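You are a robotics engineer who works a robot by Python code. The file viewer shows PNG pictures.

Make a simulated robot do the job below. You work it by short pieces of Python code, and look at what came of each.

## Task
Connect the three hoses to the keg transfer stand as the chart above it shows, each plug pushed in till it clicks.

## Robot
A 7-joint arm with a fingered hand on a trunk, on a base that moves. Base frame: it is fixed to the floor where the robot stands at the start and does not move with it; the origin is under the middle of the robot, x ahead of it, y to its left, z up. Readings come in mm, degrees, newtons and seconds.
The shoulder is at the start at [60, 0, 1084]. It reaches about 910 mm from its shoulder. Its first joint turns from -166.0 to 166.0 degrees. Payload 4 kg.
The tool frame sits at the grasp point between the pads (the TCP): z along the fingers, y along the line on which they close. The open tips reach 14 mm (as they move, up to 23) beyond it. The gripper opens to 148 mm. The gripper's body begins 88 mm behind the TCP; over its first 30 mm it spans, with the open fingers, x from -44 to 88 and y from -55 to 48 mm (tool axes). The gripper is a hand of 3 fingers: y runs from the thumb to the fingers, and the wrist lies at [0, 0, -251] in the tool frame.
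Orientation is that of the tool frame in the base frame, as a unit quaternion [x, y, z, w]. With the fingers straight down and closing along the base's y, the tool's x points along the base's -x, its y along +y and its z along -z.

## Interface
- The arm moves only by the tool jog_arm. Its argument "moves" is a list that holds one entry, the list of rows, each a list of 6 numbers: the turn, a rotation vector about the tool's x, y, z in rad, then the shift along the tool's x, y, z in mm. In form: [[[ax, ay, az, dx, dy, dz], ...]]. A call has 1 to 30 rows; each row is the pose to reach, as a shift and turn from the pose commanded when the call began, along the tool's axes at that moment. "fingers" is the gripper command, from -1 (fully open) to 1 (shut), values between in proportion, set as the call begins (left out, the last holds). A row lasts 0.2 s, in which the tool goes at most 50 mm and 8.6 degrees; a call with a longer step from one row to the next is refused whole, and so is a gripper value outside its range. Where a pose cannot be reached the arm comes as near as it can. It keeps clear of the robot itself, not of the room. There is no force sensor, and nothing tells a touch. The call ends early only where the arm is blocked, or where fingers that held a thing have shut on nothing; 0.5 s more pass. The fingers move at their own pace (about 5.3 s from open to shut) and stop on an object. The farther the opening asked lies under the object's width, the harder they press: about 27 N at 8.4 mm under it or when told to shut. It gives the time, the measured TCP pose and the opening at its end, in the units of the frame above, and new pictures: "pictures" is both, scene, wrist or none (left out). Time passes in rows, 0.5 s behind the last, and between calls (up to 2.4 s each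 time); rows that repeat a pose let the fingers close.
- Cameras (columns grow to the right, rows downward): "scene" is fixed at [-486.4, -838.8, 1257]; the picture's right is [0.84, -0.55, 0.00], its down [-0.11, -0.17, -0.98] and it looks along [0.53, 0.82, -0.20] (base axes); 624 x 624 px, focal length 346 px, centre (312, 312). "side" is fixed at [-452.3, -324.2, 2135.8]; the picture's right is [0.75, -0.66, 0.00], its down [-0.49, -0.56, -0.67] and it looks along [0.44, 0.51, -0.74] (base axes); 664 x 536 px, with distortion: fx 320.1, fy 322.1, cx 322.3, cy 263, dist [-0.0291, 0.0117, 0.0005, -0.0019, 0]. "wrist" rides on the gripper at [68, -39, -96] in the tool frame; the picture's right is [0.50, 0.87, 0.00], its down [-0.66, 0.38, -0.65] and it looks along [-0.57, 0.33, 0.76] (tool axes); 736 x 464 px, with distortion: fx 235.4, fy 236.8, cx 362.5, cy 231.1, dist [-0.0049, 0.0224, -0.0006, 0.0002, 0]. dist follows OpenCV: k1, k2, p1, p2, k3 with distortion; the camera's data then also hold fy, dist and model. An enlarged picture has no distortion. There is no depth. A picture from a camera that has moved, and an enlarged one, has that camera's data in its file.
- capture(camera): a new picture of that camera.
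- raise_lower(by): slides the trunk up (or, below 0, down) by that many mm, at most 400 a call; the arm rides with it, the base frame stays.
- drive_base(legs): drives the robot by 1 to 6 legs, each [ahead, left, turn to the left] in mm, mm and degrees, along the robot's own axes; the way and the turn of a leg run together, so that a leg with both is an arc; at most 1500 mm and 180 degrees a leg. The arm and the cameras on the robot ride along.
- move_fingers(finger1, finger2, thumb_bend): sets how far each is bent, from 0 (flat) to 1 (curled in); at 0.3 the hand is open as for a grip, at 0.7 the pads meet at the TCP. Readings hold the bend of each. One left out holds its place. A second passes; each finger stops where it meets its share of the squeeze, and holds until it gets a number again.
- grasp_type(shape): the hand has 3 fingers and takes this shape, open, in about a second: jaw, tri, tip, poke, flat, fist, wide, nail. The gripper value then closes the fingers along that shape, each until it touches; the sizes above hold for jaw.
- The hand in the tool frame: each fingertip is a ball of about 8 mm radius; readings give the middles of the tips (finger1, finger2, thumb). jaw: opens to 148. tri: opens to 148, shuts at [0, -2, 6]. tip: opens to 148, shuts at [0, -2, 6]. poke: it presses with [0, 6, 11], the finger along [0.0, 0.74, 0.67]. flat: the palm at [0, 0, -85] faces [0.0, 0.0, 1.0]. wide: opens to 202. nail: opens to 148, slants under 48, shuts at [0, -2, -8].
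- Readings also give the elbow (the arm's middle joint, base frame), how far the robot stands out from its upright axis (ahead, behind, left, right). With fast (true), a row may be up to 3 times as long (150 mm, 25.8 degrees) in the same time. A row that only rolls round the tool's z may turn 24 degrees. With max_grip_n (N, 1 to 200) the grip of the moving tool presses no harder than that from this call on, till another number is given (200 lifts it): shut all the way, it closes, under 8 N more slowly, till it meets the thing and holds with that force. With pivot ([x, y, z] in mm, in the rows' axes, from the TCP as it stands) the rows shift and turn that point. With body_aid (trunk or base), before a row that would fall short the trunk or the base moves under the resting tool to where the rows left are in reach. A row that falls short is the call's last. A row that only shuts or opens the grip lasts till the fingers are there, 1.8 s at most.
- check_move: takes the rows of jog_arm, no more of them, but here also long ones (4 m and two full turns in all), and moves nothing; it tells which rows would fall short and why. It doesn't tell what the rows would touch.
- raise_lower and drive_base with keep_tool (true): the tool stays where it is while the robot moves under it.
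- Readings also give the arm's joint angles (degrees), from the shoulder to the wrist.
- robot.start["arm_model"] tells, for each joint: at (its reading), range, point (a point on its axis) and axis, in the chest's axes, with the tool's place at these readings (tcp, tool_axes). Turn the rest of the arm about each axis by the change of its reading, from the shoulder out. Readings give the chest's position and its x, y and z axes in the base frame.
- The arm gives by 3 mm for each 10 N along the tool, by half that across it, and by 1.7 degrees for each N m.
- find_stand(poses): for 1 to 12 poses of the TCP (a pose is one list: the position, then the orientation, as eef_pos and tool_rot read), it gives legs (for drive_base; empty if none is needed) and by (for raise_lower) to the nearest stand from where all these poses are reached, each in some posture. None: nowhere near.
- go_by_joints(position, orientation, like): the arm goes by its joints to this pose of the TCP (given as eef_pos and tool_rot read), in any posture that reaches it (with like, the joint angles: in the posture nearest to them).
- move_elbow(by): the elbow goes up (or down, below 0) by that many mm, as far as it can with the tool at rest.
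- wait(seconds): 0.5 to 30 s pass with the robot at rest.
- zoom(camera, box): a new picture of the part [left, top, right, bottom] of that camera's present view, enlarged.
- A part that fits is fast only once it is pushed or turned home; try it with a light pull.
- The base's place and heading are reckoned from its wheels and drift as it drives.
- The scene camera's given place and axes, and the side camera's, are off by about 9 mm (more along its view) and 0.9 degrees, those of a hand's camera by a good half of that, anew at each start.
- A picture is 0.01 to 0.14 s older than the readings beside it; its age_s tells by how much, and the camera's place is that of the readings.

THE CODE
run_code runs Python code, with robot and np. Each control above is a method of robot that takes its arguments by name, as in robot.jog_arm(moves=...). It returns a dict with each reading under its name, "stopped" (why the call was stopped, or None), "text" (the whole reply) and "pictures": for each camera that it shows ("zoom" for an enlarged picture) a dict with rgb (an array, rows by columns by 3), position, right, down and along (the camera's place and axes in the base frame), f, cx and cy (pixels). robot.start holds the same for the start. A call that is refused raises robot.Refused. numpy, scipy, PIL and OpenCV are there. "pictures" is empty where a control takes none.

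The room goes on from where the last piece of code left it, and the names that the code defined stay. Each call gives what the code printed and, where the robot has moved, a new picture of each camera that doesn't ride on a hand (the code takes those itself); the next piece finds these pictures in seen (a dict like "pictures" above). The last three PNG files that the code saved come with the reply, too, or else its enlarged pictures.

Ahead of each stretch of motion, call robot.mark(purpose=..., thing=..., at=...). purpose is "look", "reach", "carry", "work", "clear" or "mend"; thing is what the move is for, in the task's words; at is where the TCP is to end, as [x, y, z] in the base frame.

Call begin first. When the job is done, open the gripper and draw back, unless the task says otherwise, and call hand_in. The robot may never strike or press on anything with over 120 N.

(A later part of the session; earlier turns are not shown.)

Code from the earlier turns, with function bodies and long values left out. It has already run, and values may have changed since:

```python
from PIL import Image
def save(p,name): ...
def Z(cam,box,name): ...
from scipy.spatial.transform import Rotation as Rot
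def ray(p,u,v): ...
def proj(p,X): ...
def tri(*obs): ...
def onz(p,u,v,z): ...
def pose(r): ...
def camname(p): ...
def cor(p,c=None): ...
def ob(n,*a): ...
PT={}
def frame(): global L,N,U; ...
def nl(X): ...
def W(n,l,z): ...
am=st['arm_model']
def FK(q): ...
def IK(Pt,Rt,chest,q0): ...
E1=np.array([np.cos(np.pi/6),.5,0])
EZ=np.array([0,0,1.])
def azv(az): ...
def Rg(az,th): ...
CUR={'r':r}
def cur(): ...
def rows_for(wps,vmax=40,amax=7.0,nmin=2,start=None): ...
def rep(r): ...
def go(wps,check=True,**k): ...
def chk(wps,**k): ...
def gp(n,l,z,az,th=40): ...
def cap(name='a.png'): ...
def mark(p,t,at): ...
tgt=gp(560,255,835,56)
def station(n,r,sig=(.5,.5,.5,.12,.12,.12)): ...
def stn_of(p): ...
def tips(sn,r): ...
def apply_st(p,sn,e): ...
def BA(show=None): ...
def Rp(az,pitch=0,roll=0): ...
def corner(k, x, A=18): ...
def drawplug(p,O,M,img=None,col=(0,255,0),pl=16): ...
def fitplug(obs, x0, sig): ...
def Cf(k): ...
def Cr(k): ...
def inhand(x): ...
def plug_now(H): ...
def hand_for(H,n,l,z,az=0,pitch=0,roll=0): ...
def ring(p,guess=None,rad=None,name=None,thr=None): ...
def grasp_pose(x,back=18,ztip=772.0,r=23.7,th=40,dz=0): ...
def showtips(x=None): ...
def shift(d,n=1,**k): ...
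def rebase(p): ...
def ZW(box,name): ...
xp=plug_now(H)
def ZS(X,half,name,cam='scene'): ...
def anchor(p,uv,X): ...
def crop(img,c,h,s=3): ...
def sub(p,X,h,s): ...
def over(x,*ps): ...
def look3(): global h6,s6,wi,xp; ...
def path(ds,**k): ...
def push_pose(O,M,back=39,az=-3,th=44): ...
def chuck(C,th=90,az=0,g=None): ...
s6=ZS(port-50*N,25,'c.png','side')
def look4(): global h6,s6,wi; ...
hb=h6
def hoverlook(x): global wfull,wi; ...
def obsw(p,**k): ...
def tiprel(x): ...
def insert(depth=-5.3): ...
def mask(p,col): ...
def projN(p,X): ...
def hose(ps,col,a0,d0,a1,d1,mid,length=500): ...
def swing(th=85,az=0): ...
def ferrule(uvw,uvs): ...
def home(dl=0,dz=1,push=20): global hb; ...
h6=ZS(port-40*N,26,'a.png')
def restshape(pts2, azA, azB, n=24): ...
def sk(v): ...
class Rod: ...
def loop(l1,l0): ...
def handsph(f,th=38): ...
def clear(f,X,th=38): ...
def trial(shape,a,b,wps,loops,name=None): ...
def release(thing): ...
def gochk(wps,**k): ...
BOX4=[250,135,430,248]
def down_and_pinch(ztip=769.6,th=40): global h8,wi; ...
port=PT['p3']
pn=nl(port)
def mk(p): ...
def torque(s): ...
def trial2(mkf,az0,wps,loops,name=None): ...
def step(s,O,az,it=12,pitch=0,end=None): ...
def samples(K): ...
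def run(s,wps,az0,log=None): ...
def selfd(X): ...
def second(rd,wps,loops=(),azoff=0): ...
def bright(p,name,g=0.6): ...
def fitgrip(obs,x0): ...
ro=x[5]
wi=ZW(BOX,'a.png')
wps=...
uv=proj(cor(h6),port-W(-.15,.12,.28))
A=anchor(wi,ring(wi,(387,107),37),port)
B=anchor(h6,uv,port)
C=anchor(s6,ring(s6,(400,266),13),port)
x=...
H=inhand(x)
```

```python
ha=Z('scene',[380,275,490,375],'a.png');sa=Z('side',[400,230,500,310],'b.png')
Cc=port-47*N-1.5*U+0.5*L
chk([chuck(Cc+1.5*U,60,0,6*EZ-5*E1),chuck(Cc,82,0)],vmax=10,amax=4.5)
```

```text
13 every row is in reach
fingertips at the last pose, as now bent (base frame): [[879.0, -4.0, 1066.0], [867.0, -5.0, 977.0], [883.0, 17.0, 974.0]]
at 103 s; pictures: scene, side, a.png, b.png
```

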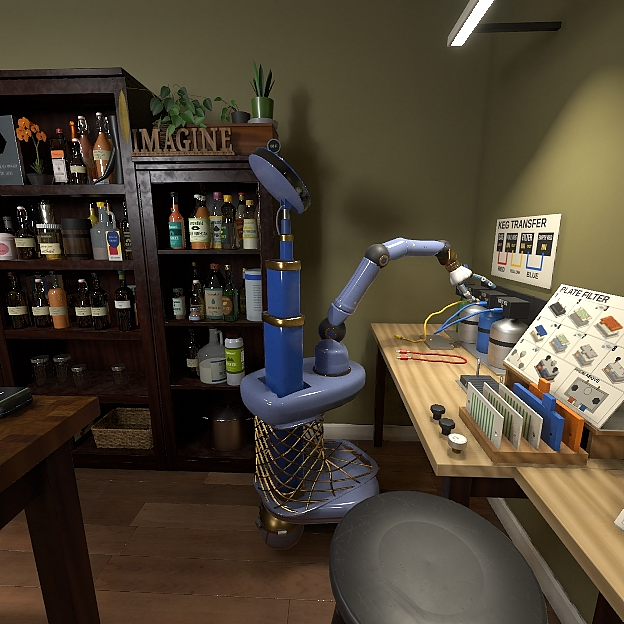

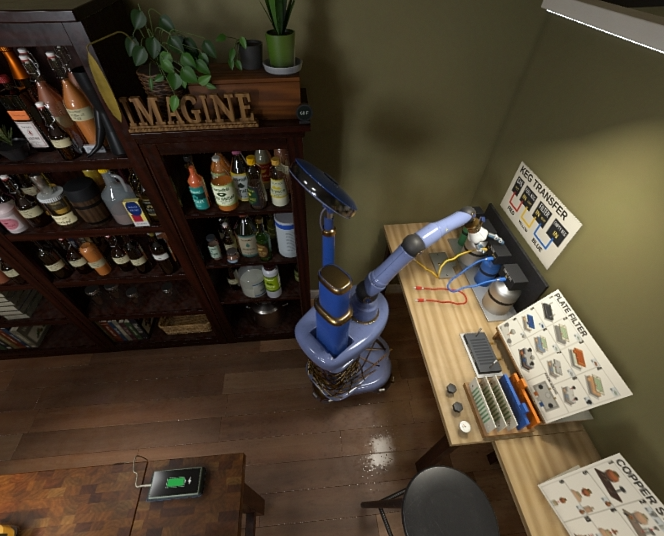

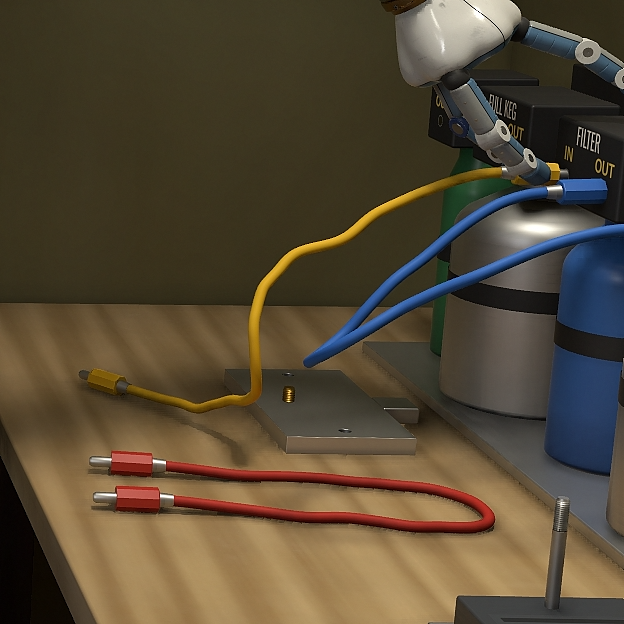

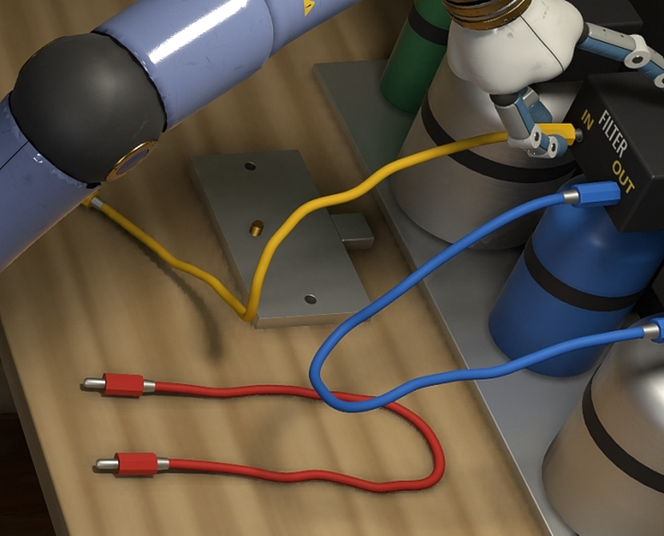

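```python
FEy,e=tri((cor(ha),130,389),(cor(sa),101,205));print(nl(FEy),e)
XY=hose([ha,sa],'yellow',port-46*N,-N,FEy,-azv(120),[(630,530,965),(570,540,935),(505,520,890),(490,480,830),(490,540,790),(475,620,775)],length=500)
```

```text
[464.24 670.83 767.99] [0.6, 0.6]
[[699, 519, 986], [679, 523, 984], [660, 525, 978], [643, 526, 970], [625, 527, 961], [608, 526, 951], [593, 522, 939], [576, 519, 930], [557, 518, 925], [541, 514, 916], [527, 506, 904], [517, 496, 890], [513, 487, 874], [513, 482, 855], [517, 485, 837], [521, 496, 822], [523, 512, 811], [523, 530, 803], [521, 549, 797], [516, 566, 789], [509, 583, 781], [501, 600, 774], [493, 618, 772], [484, 636, 770], [474, 653, 769], [464, 671, 768]]
at 103 s; pictures: a.png, b.png
```

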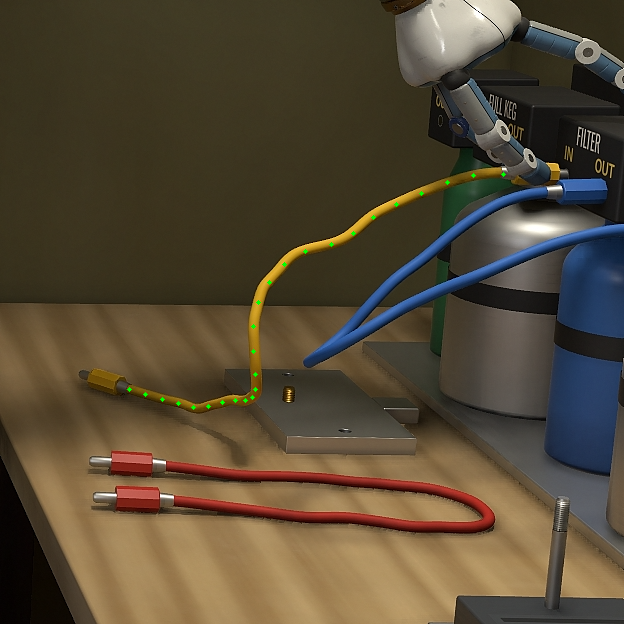

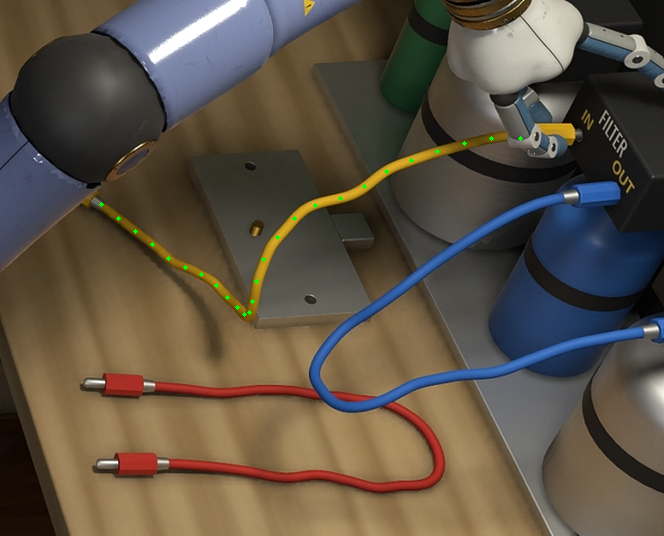

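```python
def swing(th=85,az=0,b=0.61):
    Cc=port-47*N-1.5*U+0.5*L
    wps=[chuck(Cc+1.5*U,60,az,6*EZ-5*E1),chuck(Cc,th,az)]
    rows=rows_for(wps,vmax=10,amax=4.5);c=robot.check_move(moves=[rows]);print(c['text'])
    assert c['text'].startswith('every row')
    rep(robot.move_fingers(finger2=b,thumb_bend=b))
    r=rep(robot.jog_arm(moves=[rows],fingers=(b-.5)*5));print('elbow',nl(np.array(r['elbow'])))
    look4()
mark('reach','rear of yellow plug in FILTER IN',port-53*N)
swing(82,-3)
```

```text
every row is in reach
fingertips at the last pose, as now bent (base frame): [[879.0, -5.0, 1066.0], [866.0, -5.0, 977.0], [883.0, 16.0, 974.0]]
t 104.0 stop None tcp [ 724.27  516.06 1001.5 ] az -9.76 tilt 36.8 roll 0.54 
 q [42.0, 24.9, 37.0, 71.6, -40.8, 60.9, 106.2] bend [0.3, 0.61, 0.6] tips [[71.7, 41.3, 5.7], [-20.7, 11.9, 6.9], [0.5, -26.6, 5.4]] trunk 883.2
t 107.1 stop None tcp [692.33 516.75 985.7 ] az -2.44 tilt 81.86 roll 0.1 
 q [80.5, 43.3, 89.2, 122.6, -138.1, 70.3, 172.1] bend [0.61, 0.61, 0.61] tips [[21.6, 11.9, 6.1], [-21.0, 13.2, 5.7], [-0.1, -25.8, 5.7]] trunk 883.2
elbow [ 310.65  254.07 1129.5 ]
at 107 s; pictures: scene, side, a.png, b.png, c.png
```

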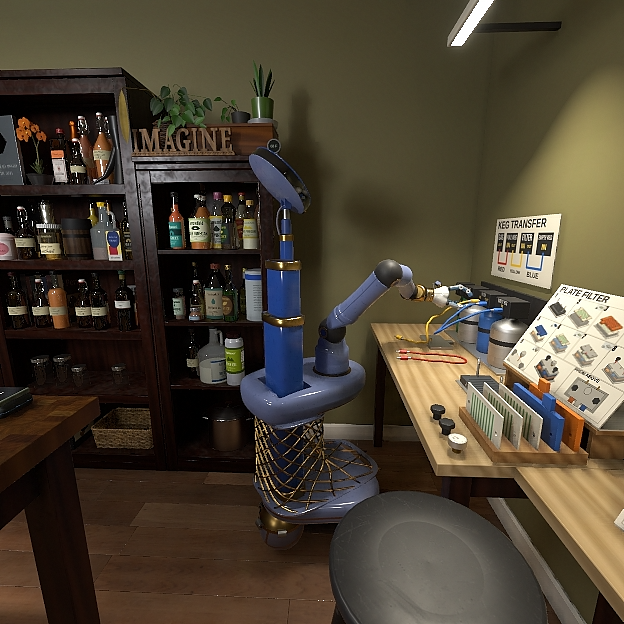

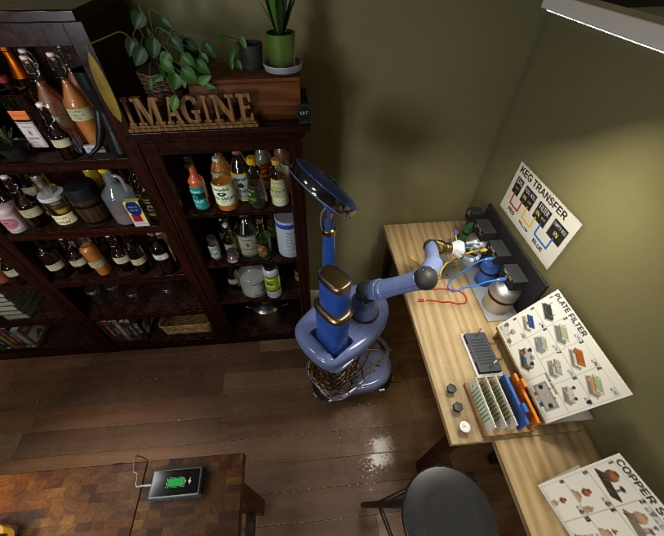

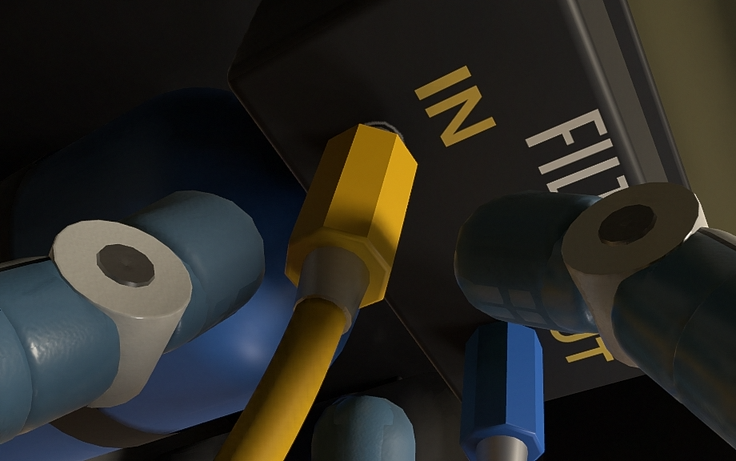

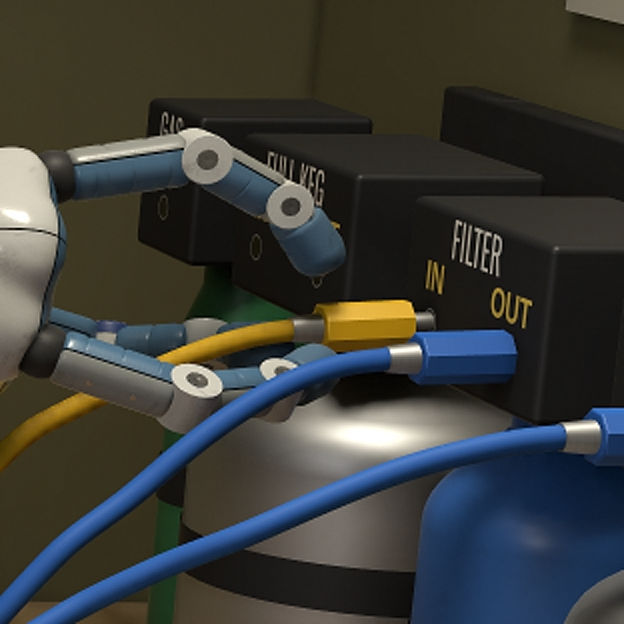

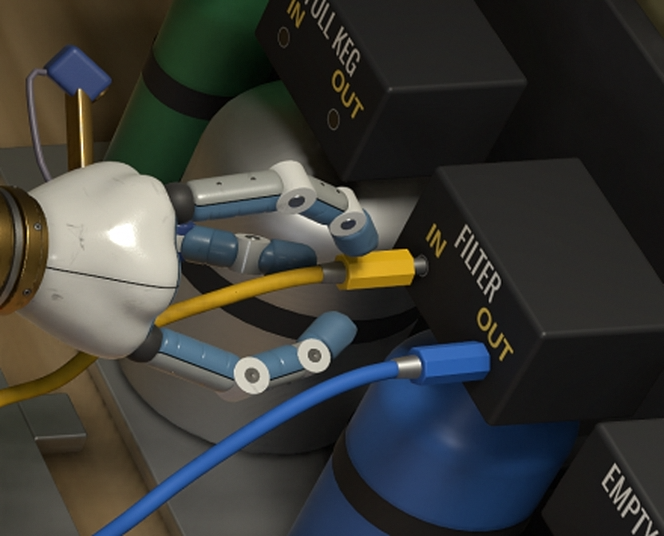

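```python
d=ferrule((322,312),(294,331))
P,R=cur();c=nl(P+6*R[:,2])-pn;print('tip centre from port',c)
def home2(d):
    global hb
    P,R=cur();c=nl(P+6*R[:,2])-pn+[-1.3,-.7,-.3]   # reading -> port frame
    s=np.array([min(0,d[0]-2),(d[1]-c[1])/2,(d[2]-c[2])/2]);s[np.abs(s)<.8]=0
    if s.any():
        path([tuple(s)]*7,fingers=1.0)
    else: path([(0,0,0)],fingers=1.0)
    c=c+s;push=-28.5-c[0];print('shift',s,'push',push,-c[1],-c[2])
    path([(push*k,-c[1]*min(1,k*2.5),(-c[2]-.3)*min(1,k*2.5)) for k in(.2,.4,.6,.8,1)]);look4();hb=h6
if abs(d[1])<7 and abs(d[2])<5:
    mark('work','push yellow plug home in FILTER IN',port-44*N);home2(d)
```

```text
ferrule from tip centre [ 0.83  4.32 -3.11] [0.0, 0.0]
tip centre from port [-46.66  -2.35  -1.19]
t 109.0 stop None tcp [692.35 521.61 985.4 ] az -1.41 tilt 81.99 roll 0.24 
 q [79.5, 44.9, 89.7, 122.4, -138.5, 72.0, 170.9] bend [0.7, 0.68, 0.68] tips [[8.5, 5.4, 6.0], [-9.8, 6.2, 5.7], [0.2, -11.4, 5.8]] trunk 883.0
shift [-1.17  3.69 -0.81] push 20.633629409805913 -0.6359102790559881 2.3011250843011837
t 110.7 stop None tcp [703.23 521.18 988.7 ] az -0.89 tilt 81.95 roll 0.27 
 q [78.3, 52.8, 92.8, 120.0, -141.1, 75.2, 163.8] bend [0.71, 0.69, 0.68] tips [[5.9, 4.7, 4.3], [-8.0, 7.1, 4.6], [0.3, -10.7, 5.3]] trunk 885.1
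at 111 s; pictures: scene, side, a.png, b.png, c.png
```

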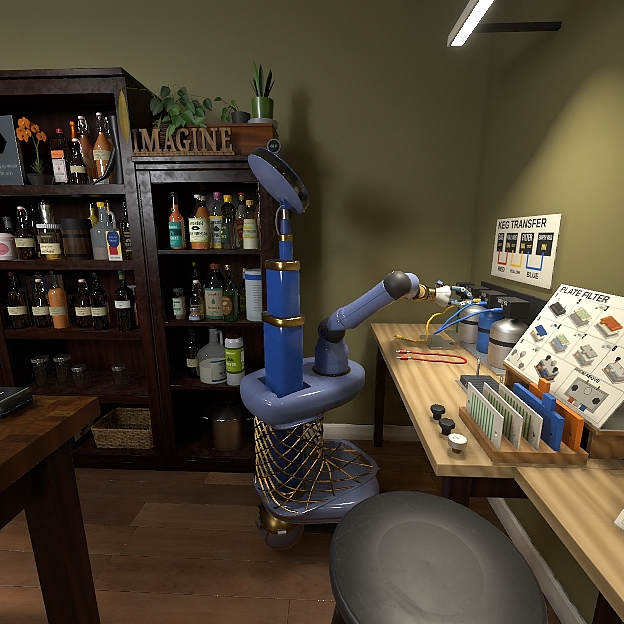

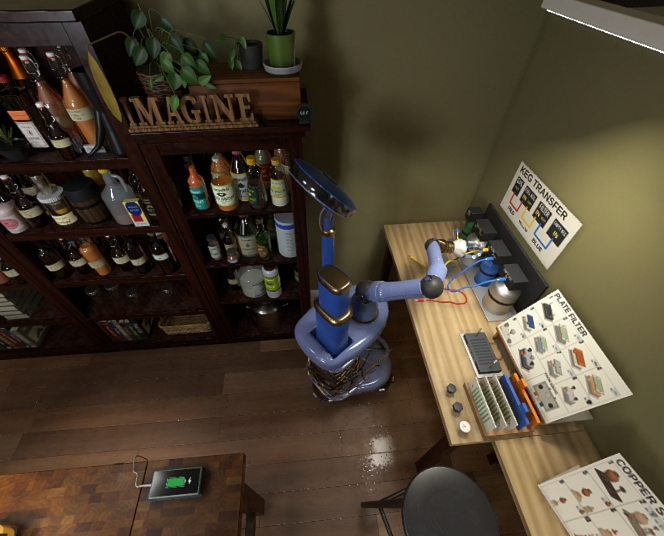

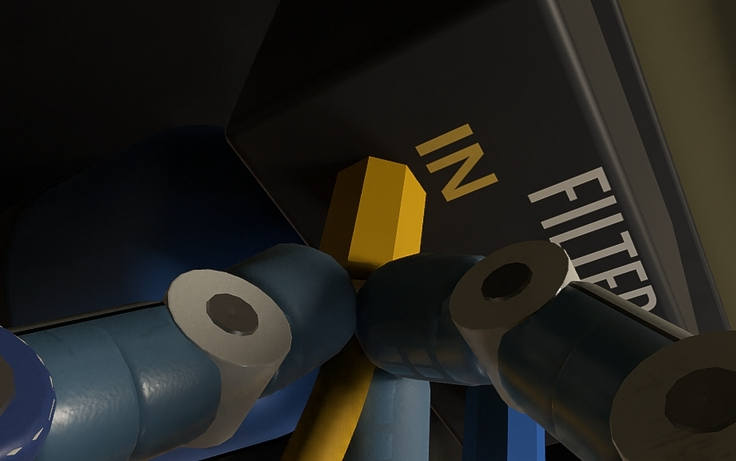

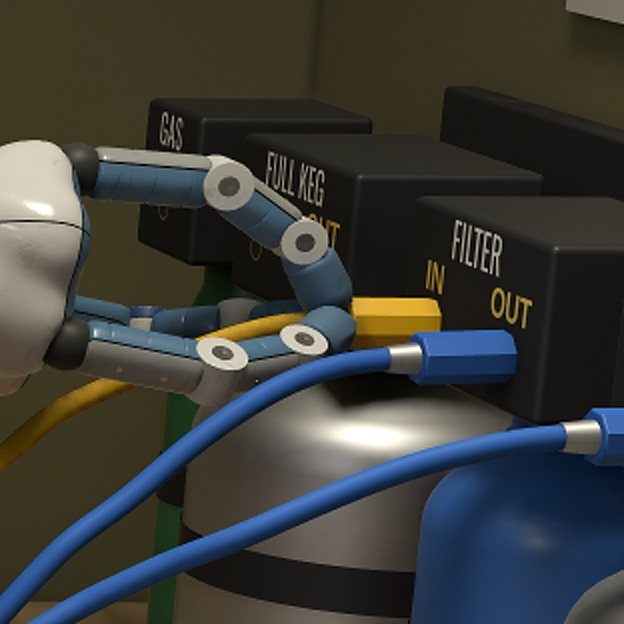

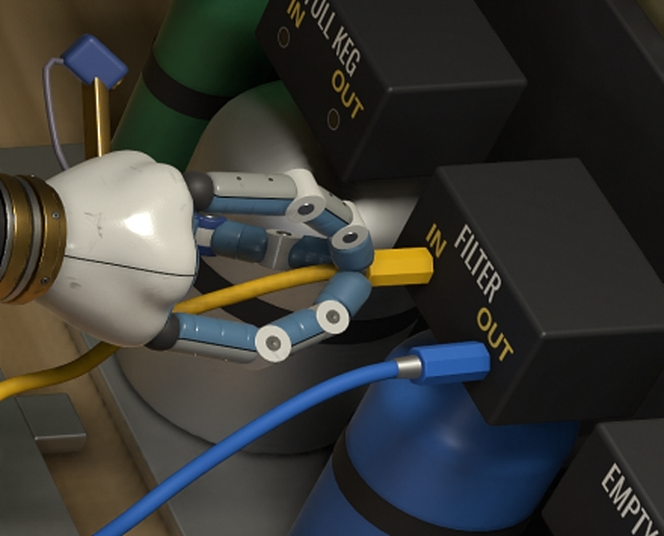

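```python
mark('work','light pull on yellow plug in FILTER IN',port-48*N)
r=path([(-8,-.5,-.7),(-12.5,-.8,-1.2),(-15.5,-.8,-1.2)])
def seated(roll,name='a.png'):
    h=ZS(port-30*N,22,'t.png');s=ZS(port-30*N,20,'t.png','side');ims=[]
    for p in(h,s):
        k=40*p['f']/np.linalg.norm(port-p['position']);q=sub(p,port-20*N,k,350/k);ims.append(drawplug(q,port,Rp(0,0,roll),pl=0.01)[:480,:690])
    Image.fromarray(np.vstack(ims)).save(name)
seated(-7)
s8=ZS(W(455,690,770),22,'b.png','side');h8=ZS(W(455,690,770),22,'c.png')
```

```text
t 111.6 stop None tcp [700.74 520.34 985.3 ] az -1.71 tilt 82.06 roll 0.19 
 q [79.0, 52.6, 93.3, 121.3, -141.2, 75.9, 164.4] bend [0.71, 0.69, 0.68] tips [[7.1, 4.2, 4.0], [-8.0, 7.1, 4.6], [0.3, -10.7, 5.3]] trunk 884.8
at 112 s; pictures: scene, side, a.png, b.png, c.png
```

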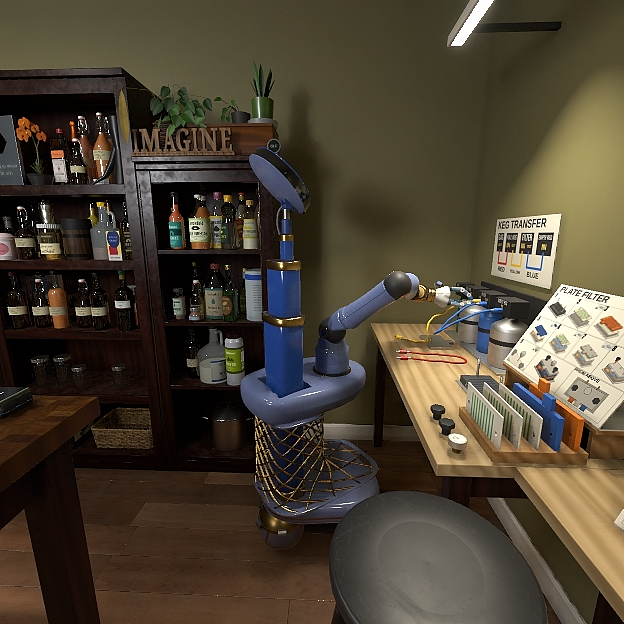

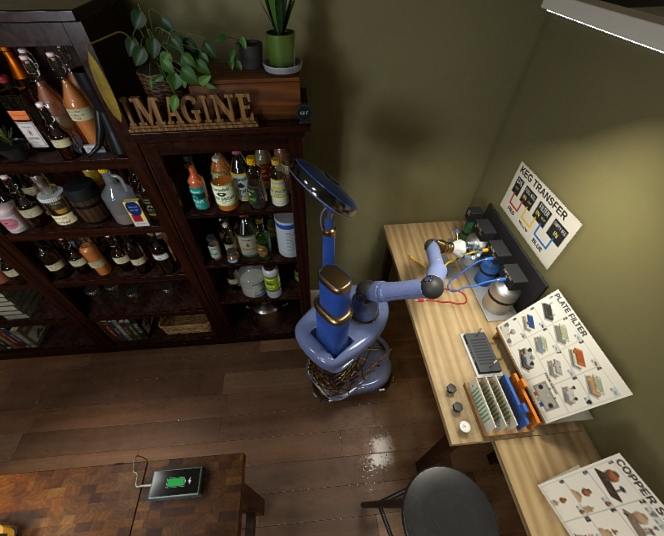

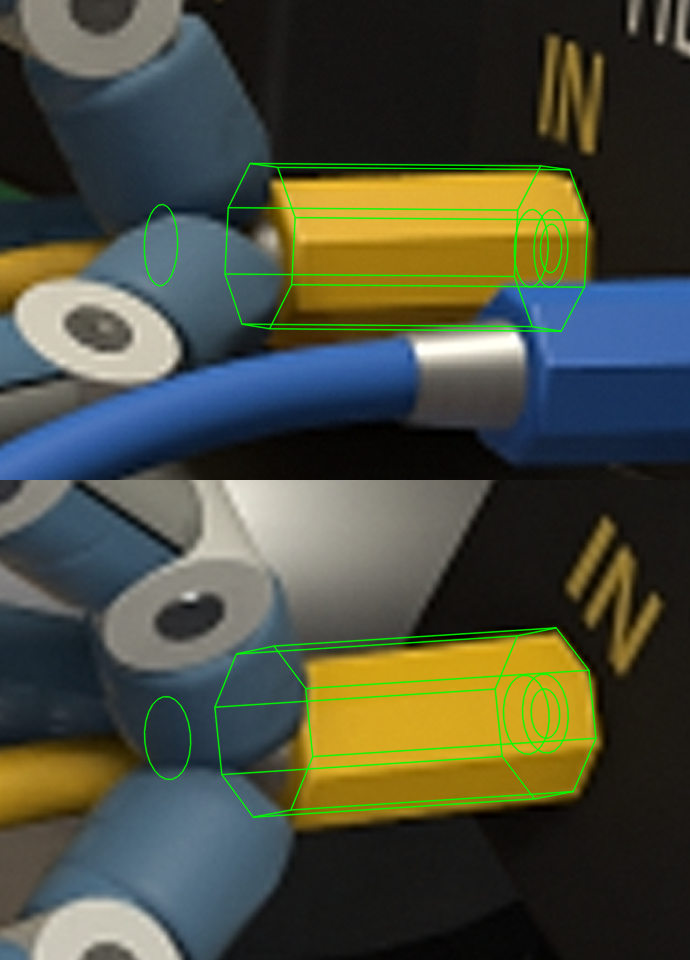

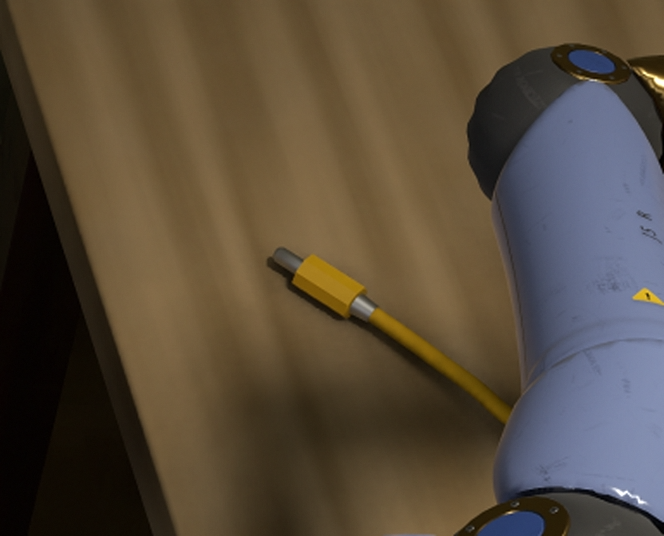

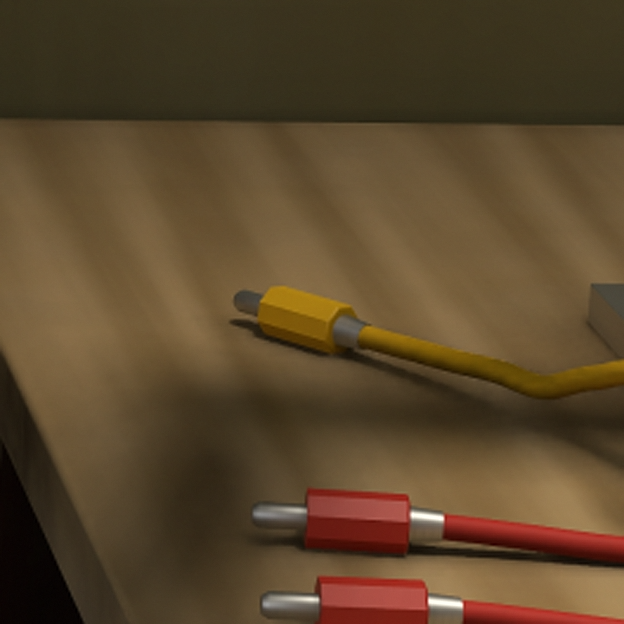

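```python
x=fitplug(obsw(s8,T=(278,255),FE=(374,314))+obsw(h8,T=(240,301),FE=(357,335)),[445,705,769,120,0,0],[20,20,1,20,2,1])
XYn=np.array([nl(v) for v in XY]);print('clr own',clear(x,XYn[:-3],40))
hov=grasp_pose(x,ztip=768.6,r=22.5,dz=19)
wps=[chuck(W(675,524,1028),72,0),gp(590,610,1000,40,50),gp(485,675,880,x[3]-20,40),gp(x[0]+12,x[1]-20,820,x[3],40),hov]
chk(wps)
def release(thing):
    mark('clear',thing,port-90*N+40*U);rep(robot.move_fingers(finger1=0.3,finger2=0.622,thumb_bend=0.622))
```

```text
fit [442.25 696.39 769.   125.88  -1.95   0.  ] sd [0.41 0.92 0.51 0.89 0.7  1.  ] res [-1.16 -0.75 -4.05  1.85  0.39 -0.15  3.34 -1.02]
clr own 7
25 every row is in reach
fingertips at the last pose, as now bent (base frame): [[767.0, 296.0, 802.0], [777.0, 287.0, 794.0], [758.0, 286.0, 793.0]]
at 112 s; pictures: scene, side
```

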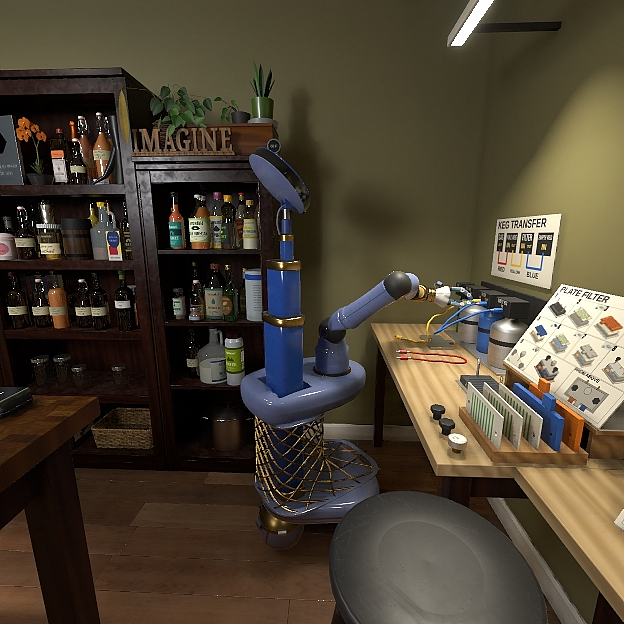

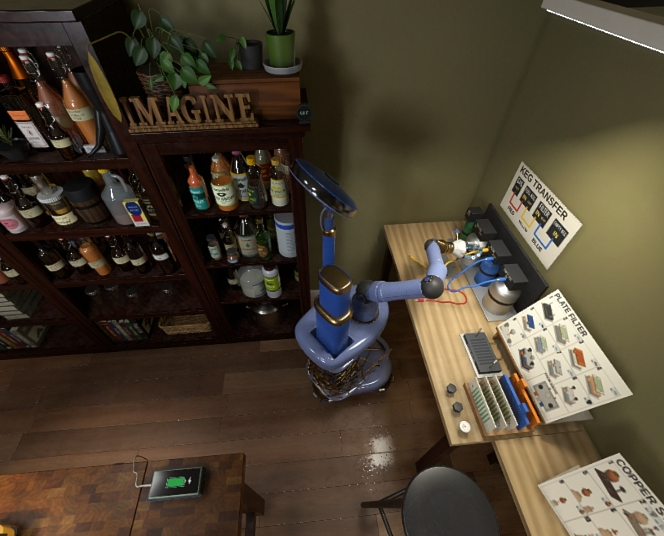

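```python
release('yellow plug in FILTER IN')
mark('reach','second yellow hose plug',grasp_pose(x,ztip=768.6,r=22.5)[0])
r=gochk(wps)
wi=ZW(BOX4,'a.png');bright(wi,'a.png',.75);h8=ZS(W(x[0],x[1],775),22,'b.png')
```

```text
t 113.2 stop None tcp [697.08 520.25 984.4 ] az -1.29 tilt 81.96 roll 0.28 
 q [79.2, 52.5, 93.5, 121.7, -140.9, 76.2, 164.5] bend [0.38, 0.62, 0.62] tips [[57.2, 33.6, 9.6], [-19.2, 11.5, 6.1], [0.5, -22.7, 6.6]] trunk 883.9
25 every row is in reach
fingertips at the last pose, as now bent (base frame): [[769.0, 341.0, 836.0], [789.0, 279.0, 789.0], [749.0, 279.0, 789.0]]
25 rows
t 118.7 stop None tcp [450.19 683.91 801.3 ] az 126.55 tilt 40.0 roll 0.38 
 q [62.5, 94.4, 111.6, 102.8, -59.9, 84.4, 13.7] bend [0.3, 0.62, 0.62] tips [[71.3, 40.9, 5.5], [-19.2, 11.5, 6.1], [0.5, -22.7, 6.6]] trunk 882.7
elbow [434.73 270.59 874.4 ]
at 119 s; pictures: scene, side, a.png, b.png
```

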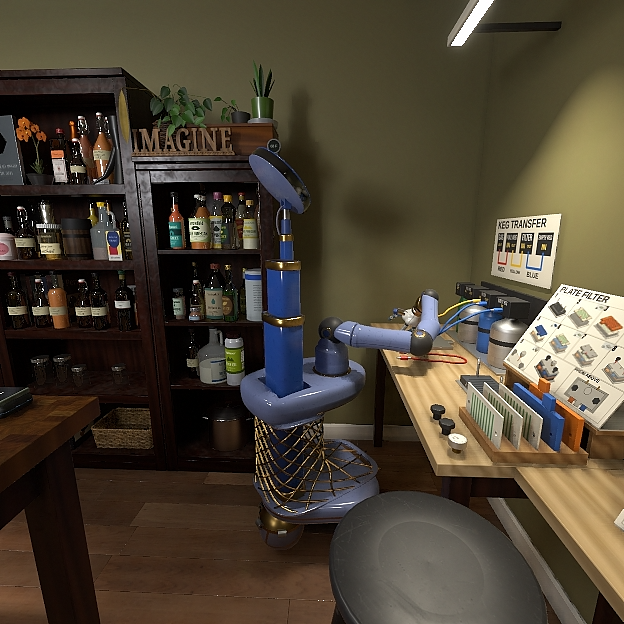

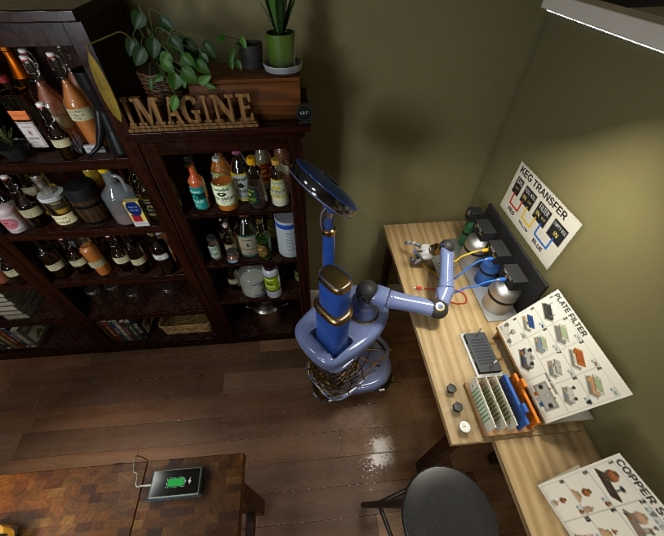

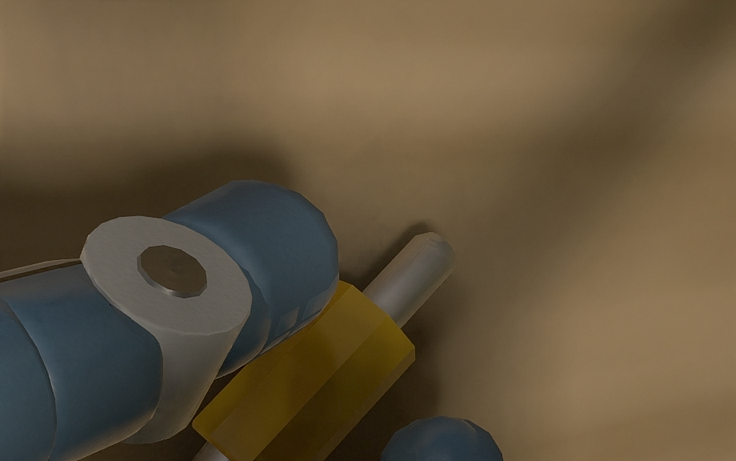

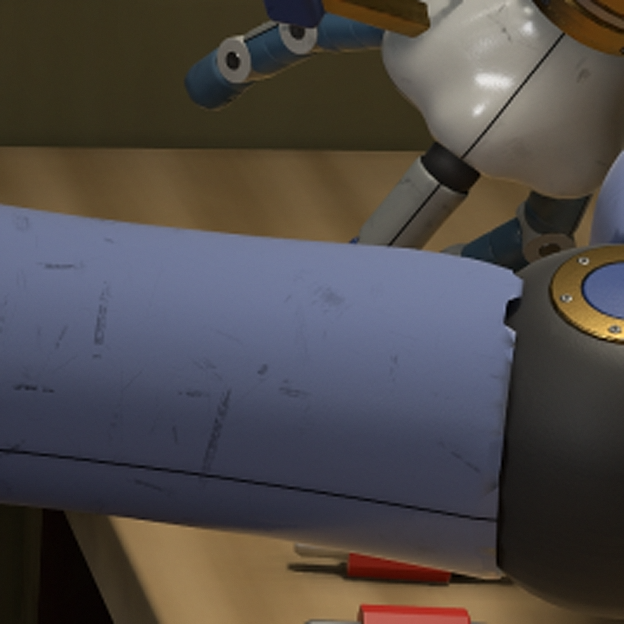

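```python
mark('mend','raise the elbow off the hoses',cur()[0])
r=rep(robot.move_elbow(by=270));print(nl(np.array(r['elbow'])))
wi=ZW([240,150,420,263],'a.png');bright(wi,'a.png',.75);ha=Z('scene',[380,275,510,385],'b.png');sa=Z('side',[390,225,510,321],'c.png')
```

```text
t 120.3 stop None tcp [450.33 683.89 801.7 ] az 126.55 tilt 40.0 roll 0.38 
 q [62.7, 94.3, 111.0, 102.9, -59.8, 84.0, 13.5] bend [0.3, 0.62, 0.62] tips [[71.3, 40.9, 5.5], [-19.2, 11.5, 6.1], [0.5, -22.7, 6.6]] trunk 886.1
[435.66 271.52 875.2 ]
at 120 s; pictures: scene, side, a.png, b.png, c.png
```

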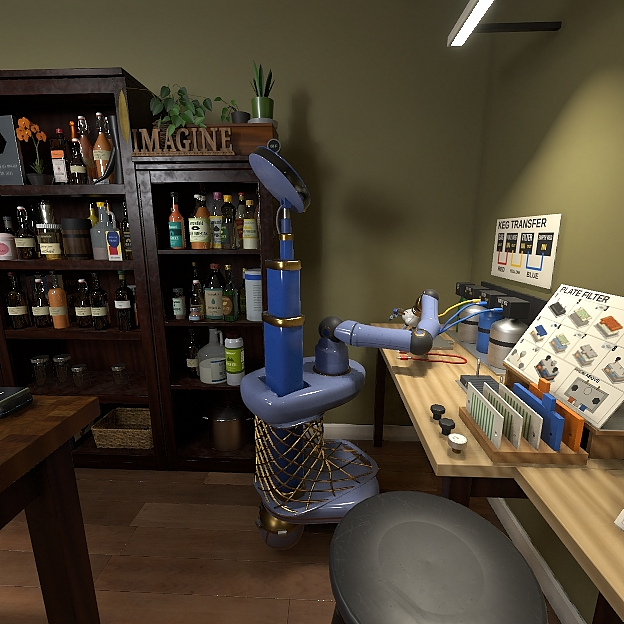

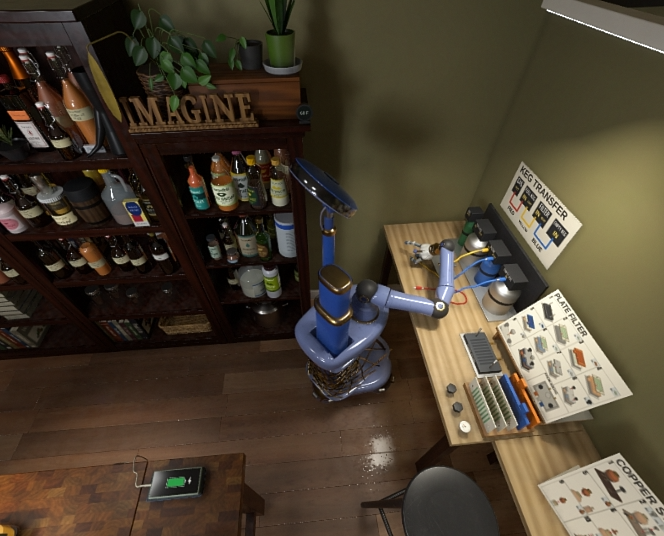

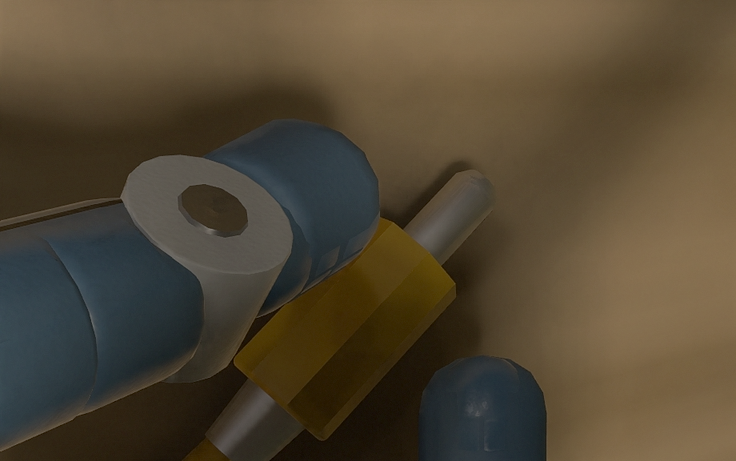

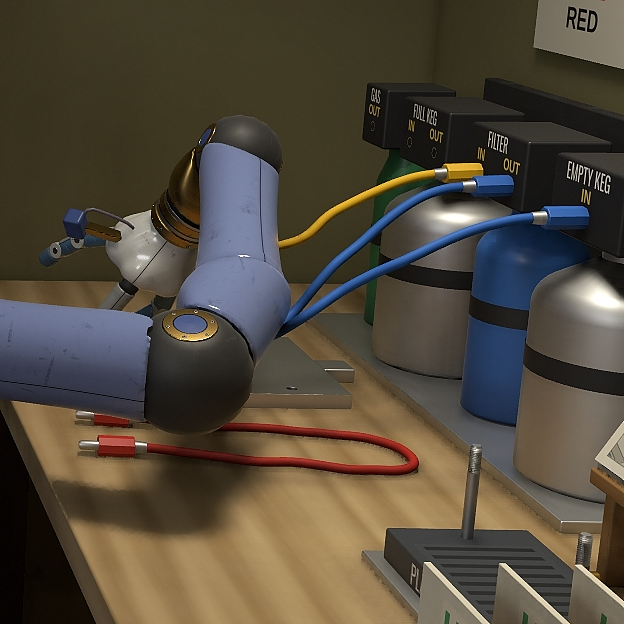

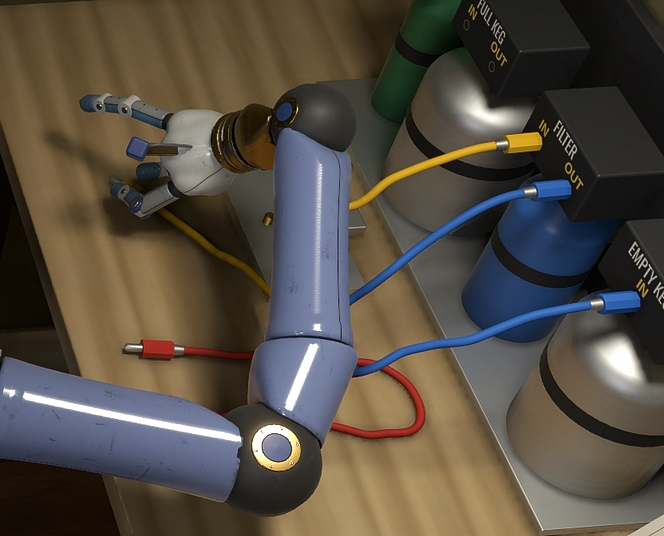

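```python
print(r['text'])
q0=np.array(r['joint angles']);Pf,Rf,pts=FK(q0)
lo,hi=np.array(am['range']).T
def circle(q0,sg,n=14):
    q=q0.copy();Pf,Rf,_=FK(q0);prev=None
    for i in range(n*10):
        def err(q):
            p,r_,_=FK(q);return np.r_[p-Pf,200*Rot.from_matrix(Rf.T@r_).as_rotvec()]
        e=err(q);J=np.array([(err(q+.01*np.eye(7)[k])-e)/.01 for k in range(7)]).T
        v=np.linalg.svd(J)[2][-1]
        if prev is None: v=v*np.sign(FK(q+v)[2][3][2]-FK(q)[2][3][2])*sg
        elif v@prev<0: v=-v
        prev=v;q=q+1.5*v-np.linalg.pinv(J)@e
        if i%10==9: print(q.round(0),nl(FK(q)[2][3]+CUR['r']['chest position']).round(0))
circle(q0,1)
```

```text
clock: 120.3
eef_pos: [768.2, 283.5, 801.7]
tool_rot: [0.47, 0.814, 0.298, -0.168]
opening: 80.3
shape: fingers
bend: [0.3, 0.62, 0.62]
fingertips: [[71.3, 40.9, 5.5], [-19.2, 11.5, 6.1], [0.5, -22.7, 6.6]]
joint angles: [62.7, 94.3, 111.0, 102.9, -59.8, 84.0, 13.5]
elbow: [511.8, -39.8, 875.2]
trunk travel left (down, up): [-319.0, 271.0]
robot x, y, heading: [266.4, 243.8, -0.4]
stands out: [562.0, 323.0, 322.0, 360.0]
chest position: [267.4, 245.4, 886.1]
chest axes: [[1.0, -0.0046, -0.0001], [0.0046, 1.0, 0.0], [0.0001, 0.0, 1.0]]
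[ 65.  87. 104. 103. -53.  77.   9.] [429. 261. 914.]
[ 67.  79.  98. 103. -45.  71.   3.] [421. 257. 955.]
[ 67.  72.  92. 103. -37.  66.  -3.] [411. 259. 993.]
[ 67.  65.  86. 103. -28.  62. -10.] [ 399.  267. 1028.]
[ 66.  58.  80. 103. -19.  59. -17.] [ 386.  279. 1060.]
[ 64.  52.  74. 103. -10.  57. -25.] [ 373.  295. 1087.]
[ 62.  46.  67. 103.  -1.  57. -32.] [ 360.  314. 1110.]
[ 58.  41.  59. 103.   7.  57. -39.] [ 347.  335. 1129.]
[ 53.  36.  50. 103.  15.  58. -46.] [ 335.  357. 1144.]
[ 46.  33.  41. 103.  22.  60. -52.] [ 324.  379. 1155.]
[ 39.  30.  31. 103.  28.  62. -57.] [ 314.  401. 1162.]
[ 31.  28.  21. 103.  33.  64. -61.] [ 305.  421. 1167.]
[ 23.  27.  10. 103.  38.  67. -65.] [ 297.  440. 1170.]
[ 15.  27.  -1. 103.  42.  69. -68.] [ 289.  459. 1171.]
at 120 s; pictures: none, as the robot has not moved
```

```python
r=rep(robot.move_elbow(by=130));print(nl(np.array(r['elbow'])))
q0=np.array(r['joint angles'])
for qt in ([66,58,80,103,-19,59,-17],[62,46,67,103,-1,57,-32],[39,30,31,103,28,62,-57]):
    print([ (nl(FK(q0+s*(np.array(qt)-q0))[0])-nl(FK(q0)[0])).round(0).tolist() for s in(.25,.5,.75,1)])
```

```text
t 121.3 stop None tcp [450.33 683.89 801.7 ] az 126.55 tilt 40.0 roll 0.38 
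 q [62.7, 94.3, 111.0, 102.9, -59.8, 84.0, 13.5] bend [0.3, 0.62, 0.62] tips [[71.3, 40.9, 5.5], [-19.2, 11.5, 6.1], [0.5, -22.7, 6.6]] trunk 886.1
[435.66 271.52 875.2 ]
[[-19.0, 5.0, 2.0], [-27.0, 7.0, 1.0], [-22.0, 7.0, 0.0], [-2.0, 3.0, 1.0]]
[[-36.0, 6.0, -3.0], [-50.0, 6.0, -5.0], [-39.0, 6.0, -5.0], [-2.0, 1.0, 2.0]]
[[-84.0, 6.0, -35.0], [-112.0, -2.0, -51.0], [-84.0, -1.0, -45.0], [-3.0, 1.0, -1.0]]
at 121 s; pictures: scene, side
```

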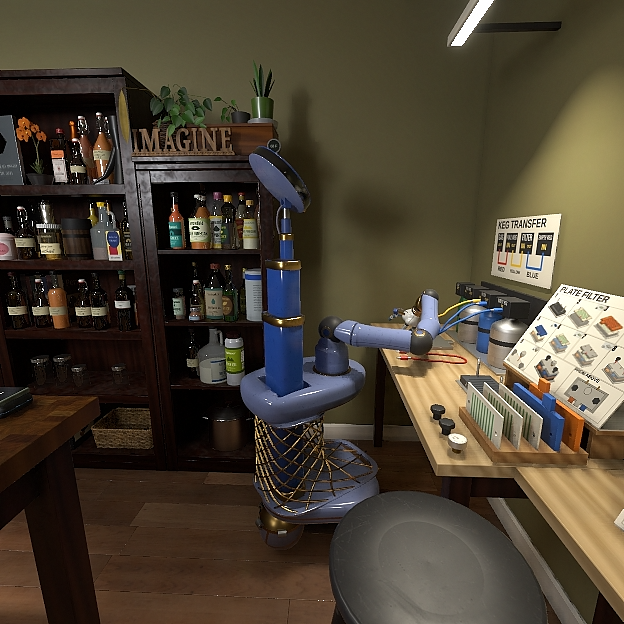

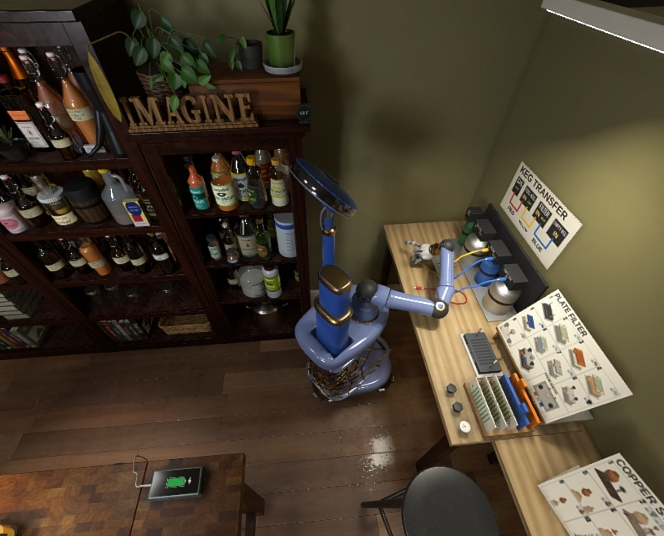

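```python
AX=np.array(am['axis']);AX/=np.linalg.norm(AX,axis=1)[:,None];PP=np.array(am['point'])
def FKJ(q):
    Rm=np.eye(3);t=np.zeros(3);ps=[];ax=[];Rs=Rot.from_rotvec(AX*np.radians(np.array(q)-am['at'])[:,None]).as_matrix()
    for i in range(7):
        ps.append(Rm@PP[i]+t);ax.append(Rm@AX[i]);t=t+Rm@(PP[i]-Rs[i]@PP[i]);Rm=Rm@Rs[i]
    p=Rm@am['tcp']+t;ax=np.array(ax);ps=np.array(ps)
    return p,Rm@np.array(am['tool_axes']).T,np.vstack([np.cross(ax,p-ps).T,200*ax.T])*np.pi/180,ps
def follow(q0,wps,cz,w=np.ones(7),mar=np.array([5,5,5,5,6,5,1]),log=None):
    ch=np.array([267,244.5,cz]);q=np.array(q0,float);p,Rm,_,_=FKJ(q);P0,R0=p+ch,Rm
    for row in rows_for(wps,vmax=12,amax=2.5,start=(P0,R0)):
        Pt=P0+R0@row[3:];Rt=R0@Rot.from_rotvec(row[:3]).as_matrix()
        for _ in range(3):
            p,Rm,J,ps=FKJ(q);e=np.r_[Pt-ch-p,200*Rot.from_matrix(Rt@Rm.T).as_rotvec()];ww=w.copy()
            for _ in range(3):
                dq=ww*(J.T@np.linalg.solve((J*ww)@J.T+1e-3*np.eye(6),e));bad=((q+dq>hi-mar)&(dq>0))|((q+dq<lo+mar)&(dq<0))
                if not bad.any(): break
                ww[bad]=0
            q+=dq
        if log is not None: log.append((q.copy(),nl(ps[3]+ch),nl(ps[5]+ch)))
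    return q,nl(ps[3]+ch),np.linalg.norm(e)
xb=[505.2,362.2,769.7,110.6,0,0];hv=grasp_pose(xb,dz=55);xy=[585.9,820.6,769,50.9,0,0];xz=[543.3,778,769,90.6,0,0]
DATA=[([79.2,52.5,93.5,121.7,-140.9,76.2,164.5],wps,[62.5,94.4,111.6,102.8,-59.9,84.4,13.7]),
([-30.3,-15.6,-4,106.9,-1.1,88.7,-63.5],[tgt],[27.8,33.4,-61.2,102.4,66.1,87.6,-68.8]),
([-20.3,38.7,-83,129.4,158.5,62.8,-68.8],[chuck(W(640,335,1010),72,0),gp(560,345,940,45,48),gp(hv[0]@N+8,hv[0]@L,860,95,40),hv],[-82.1,-40.5,-122.8,92,2.1,83.7,-57.3]),
([-44.4,56.8,-96.4,127.4,157.8,45.2,-46.4],[chuck(W(675,462,1025),76,0),gp(610,600,980,18,55),gp(574,780,860,45,41),grasp_pose(xy,ztip=769.9,dz=17)],[-46.8,43,-61.7,101.6,86.6,40.5,-13.2]),
([-32.9,46.5,-93.4,79.4,51.1,61.4,53],[gp(640,535,1000,0,40),gp(570,660,940,50,40),gp(545,750,840,85,40),grasp_pose(xz,ztip=768.3,r=22,dz=19)],[-25.8,39.2,-50,97.9,78.5,67.1,-51.2]),
([-23.7,48.1,-93.6,76.7,55.8,64.6,49.1],[chuck(PT['p4']-47*N,60,0,6*EZ-5*E1),chuck(PT['p4']-47*N,85)],[-45.3,56.5,-97,128.5,157.9,45.5,-46.9]),
([42,24.9,37,71.6,-40.8,60.9,106.2],[chuck(PT['p3']-47*N,60,-3,6*EZ-5*E1),chuck(PT['p3']-47*N,82,-3)],[80.5,43.3,89.2,122.6,-138.1,70.3,172.1])]
for a_,w_,b_ in DATA: print(follow(a_,w_,884)[0].round(0),np.round(b_))
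```

```text
[ 63.  95. 111. 103. -60.  85.  14.] [ 62.  94. 112. 103. -60.  84.  14.]
[ 28.  34. -62. 103.  67.  87. -69.] [ 28.  33. -61. 102.  66.  88. -69.]
[ -82.  -41. -123.   92.    2.   83.  -57.] [ -82.  -40. -123.   92.    2.   84.  -57.]
[-47.  43. -62. 101.  87.  41. -14.] [-47.  43. -62. 102.  87.  40. -13.]
[-25.  39. -50.  98.  78.  67. -51.] [-26.  39. -50.  98.  78.  67. -51.]
[-45.  55. -97. 128. 158.  44. -48.] [-45.  56. -97. 128. 158.  46. -47.]
[  81.   46.   91.  123. -139.   72.  170.] [  80.   43.   89.  123. -138.   70.  172.]
at 121 s; pictures: none, as the robot has not moved
```

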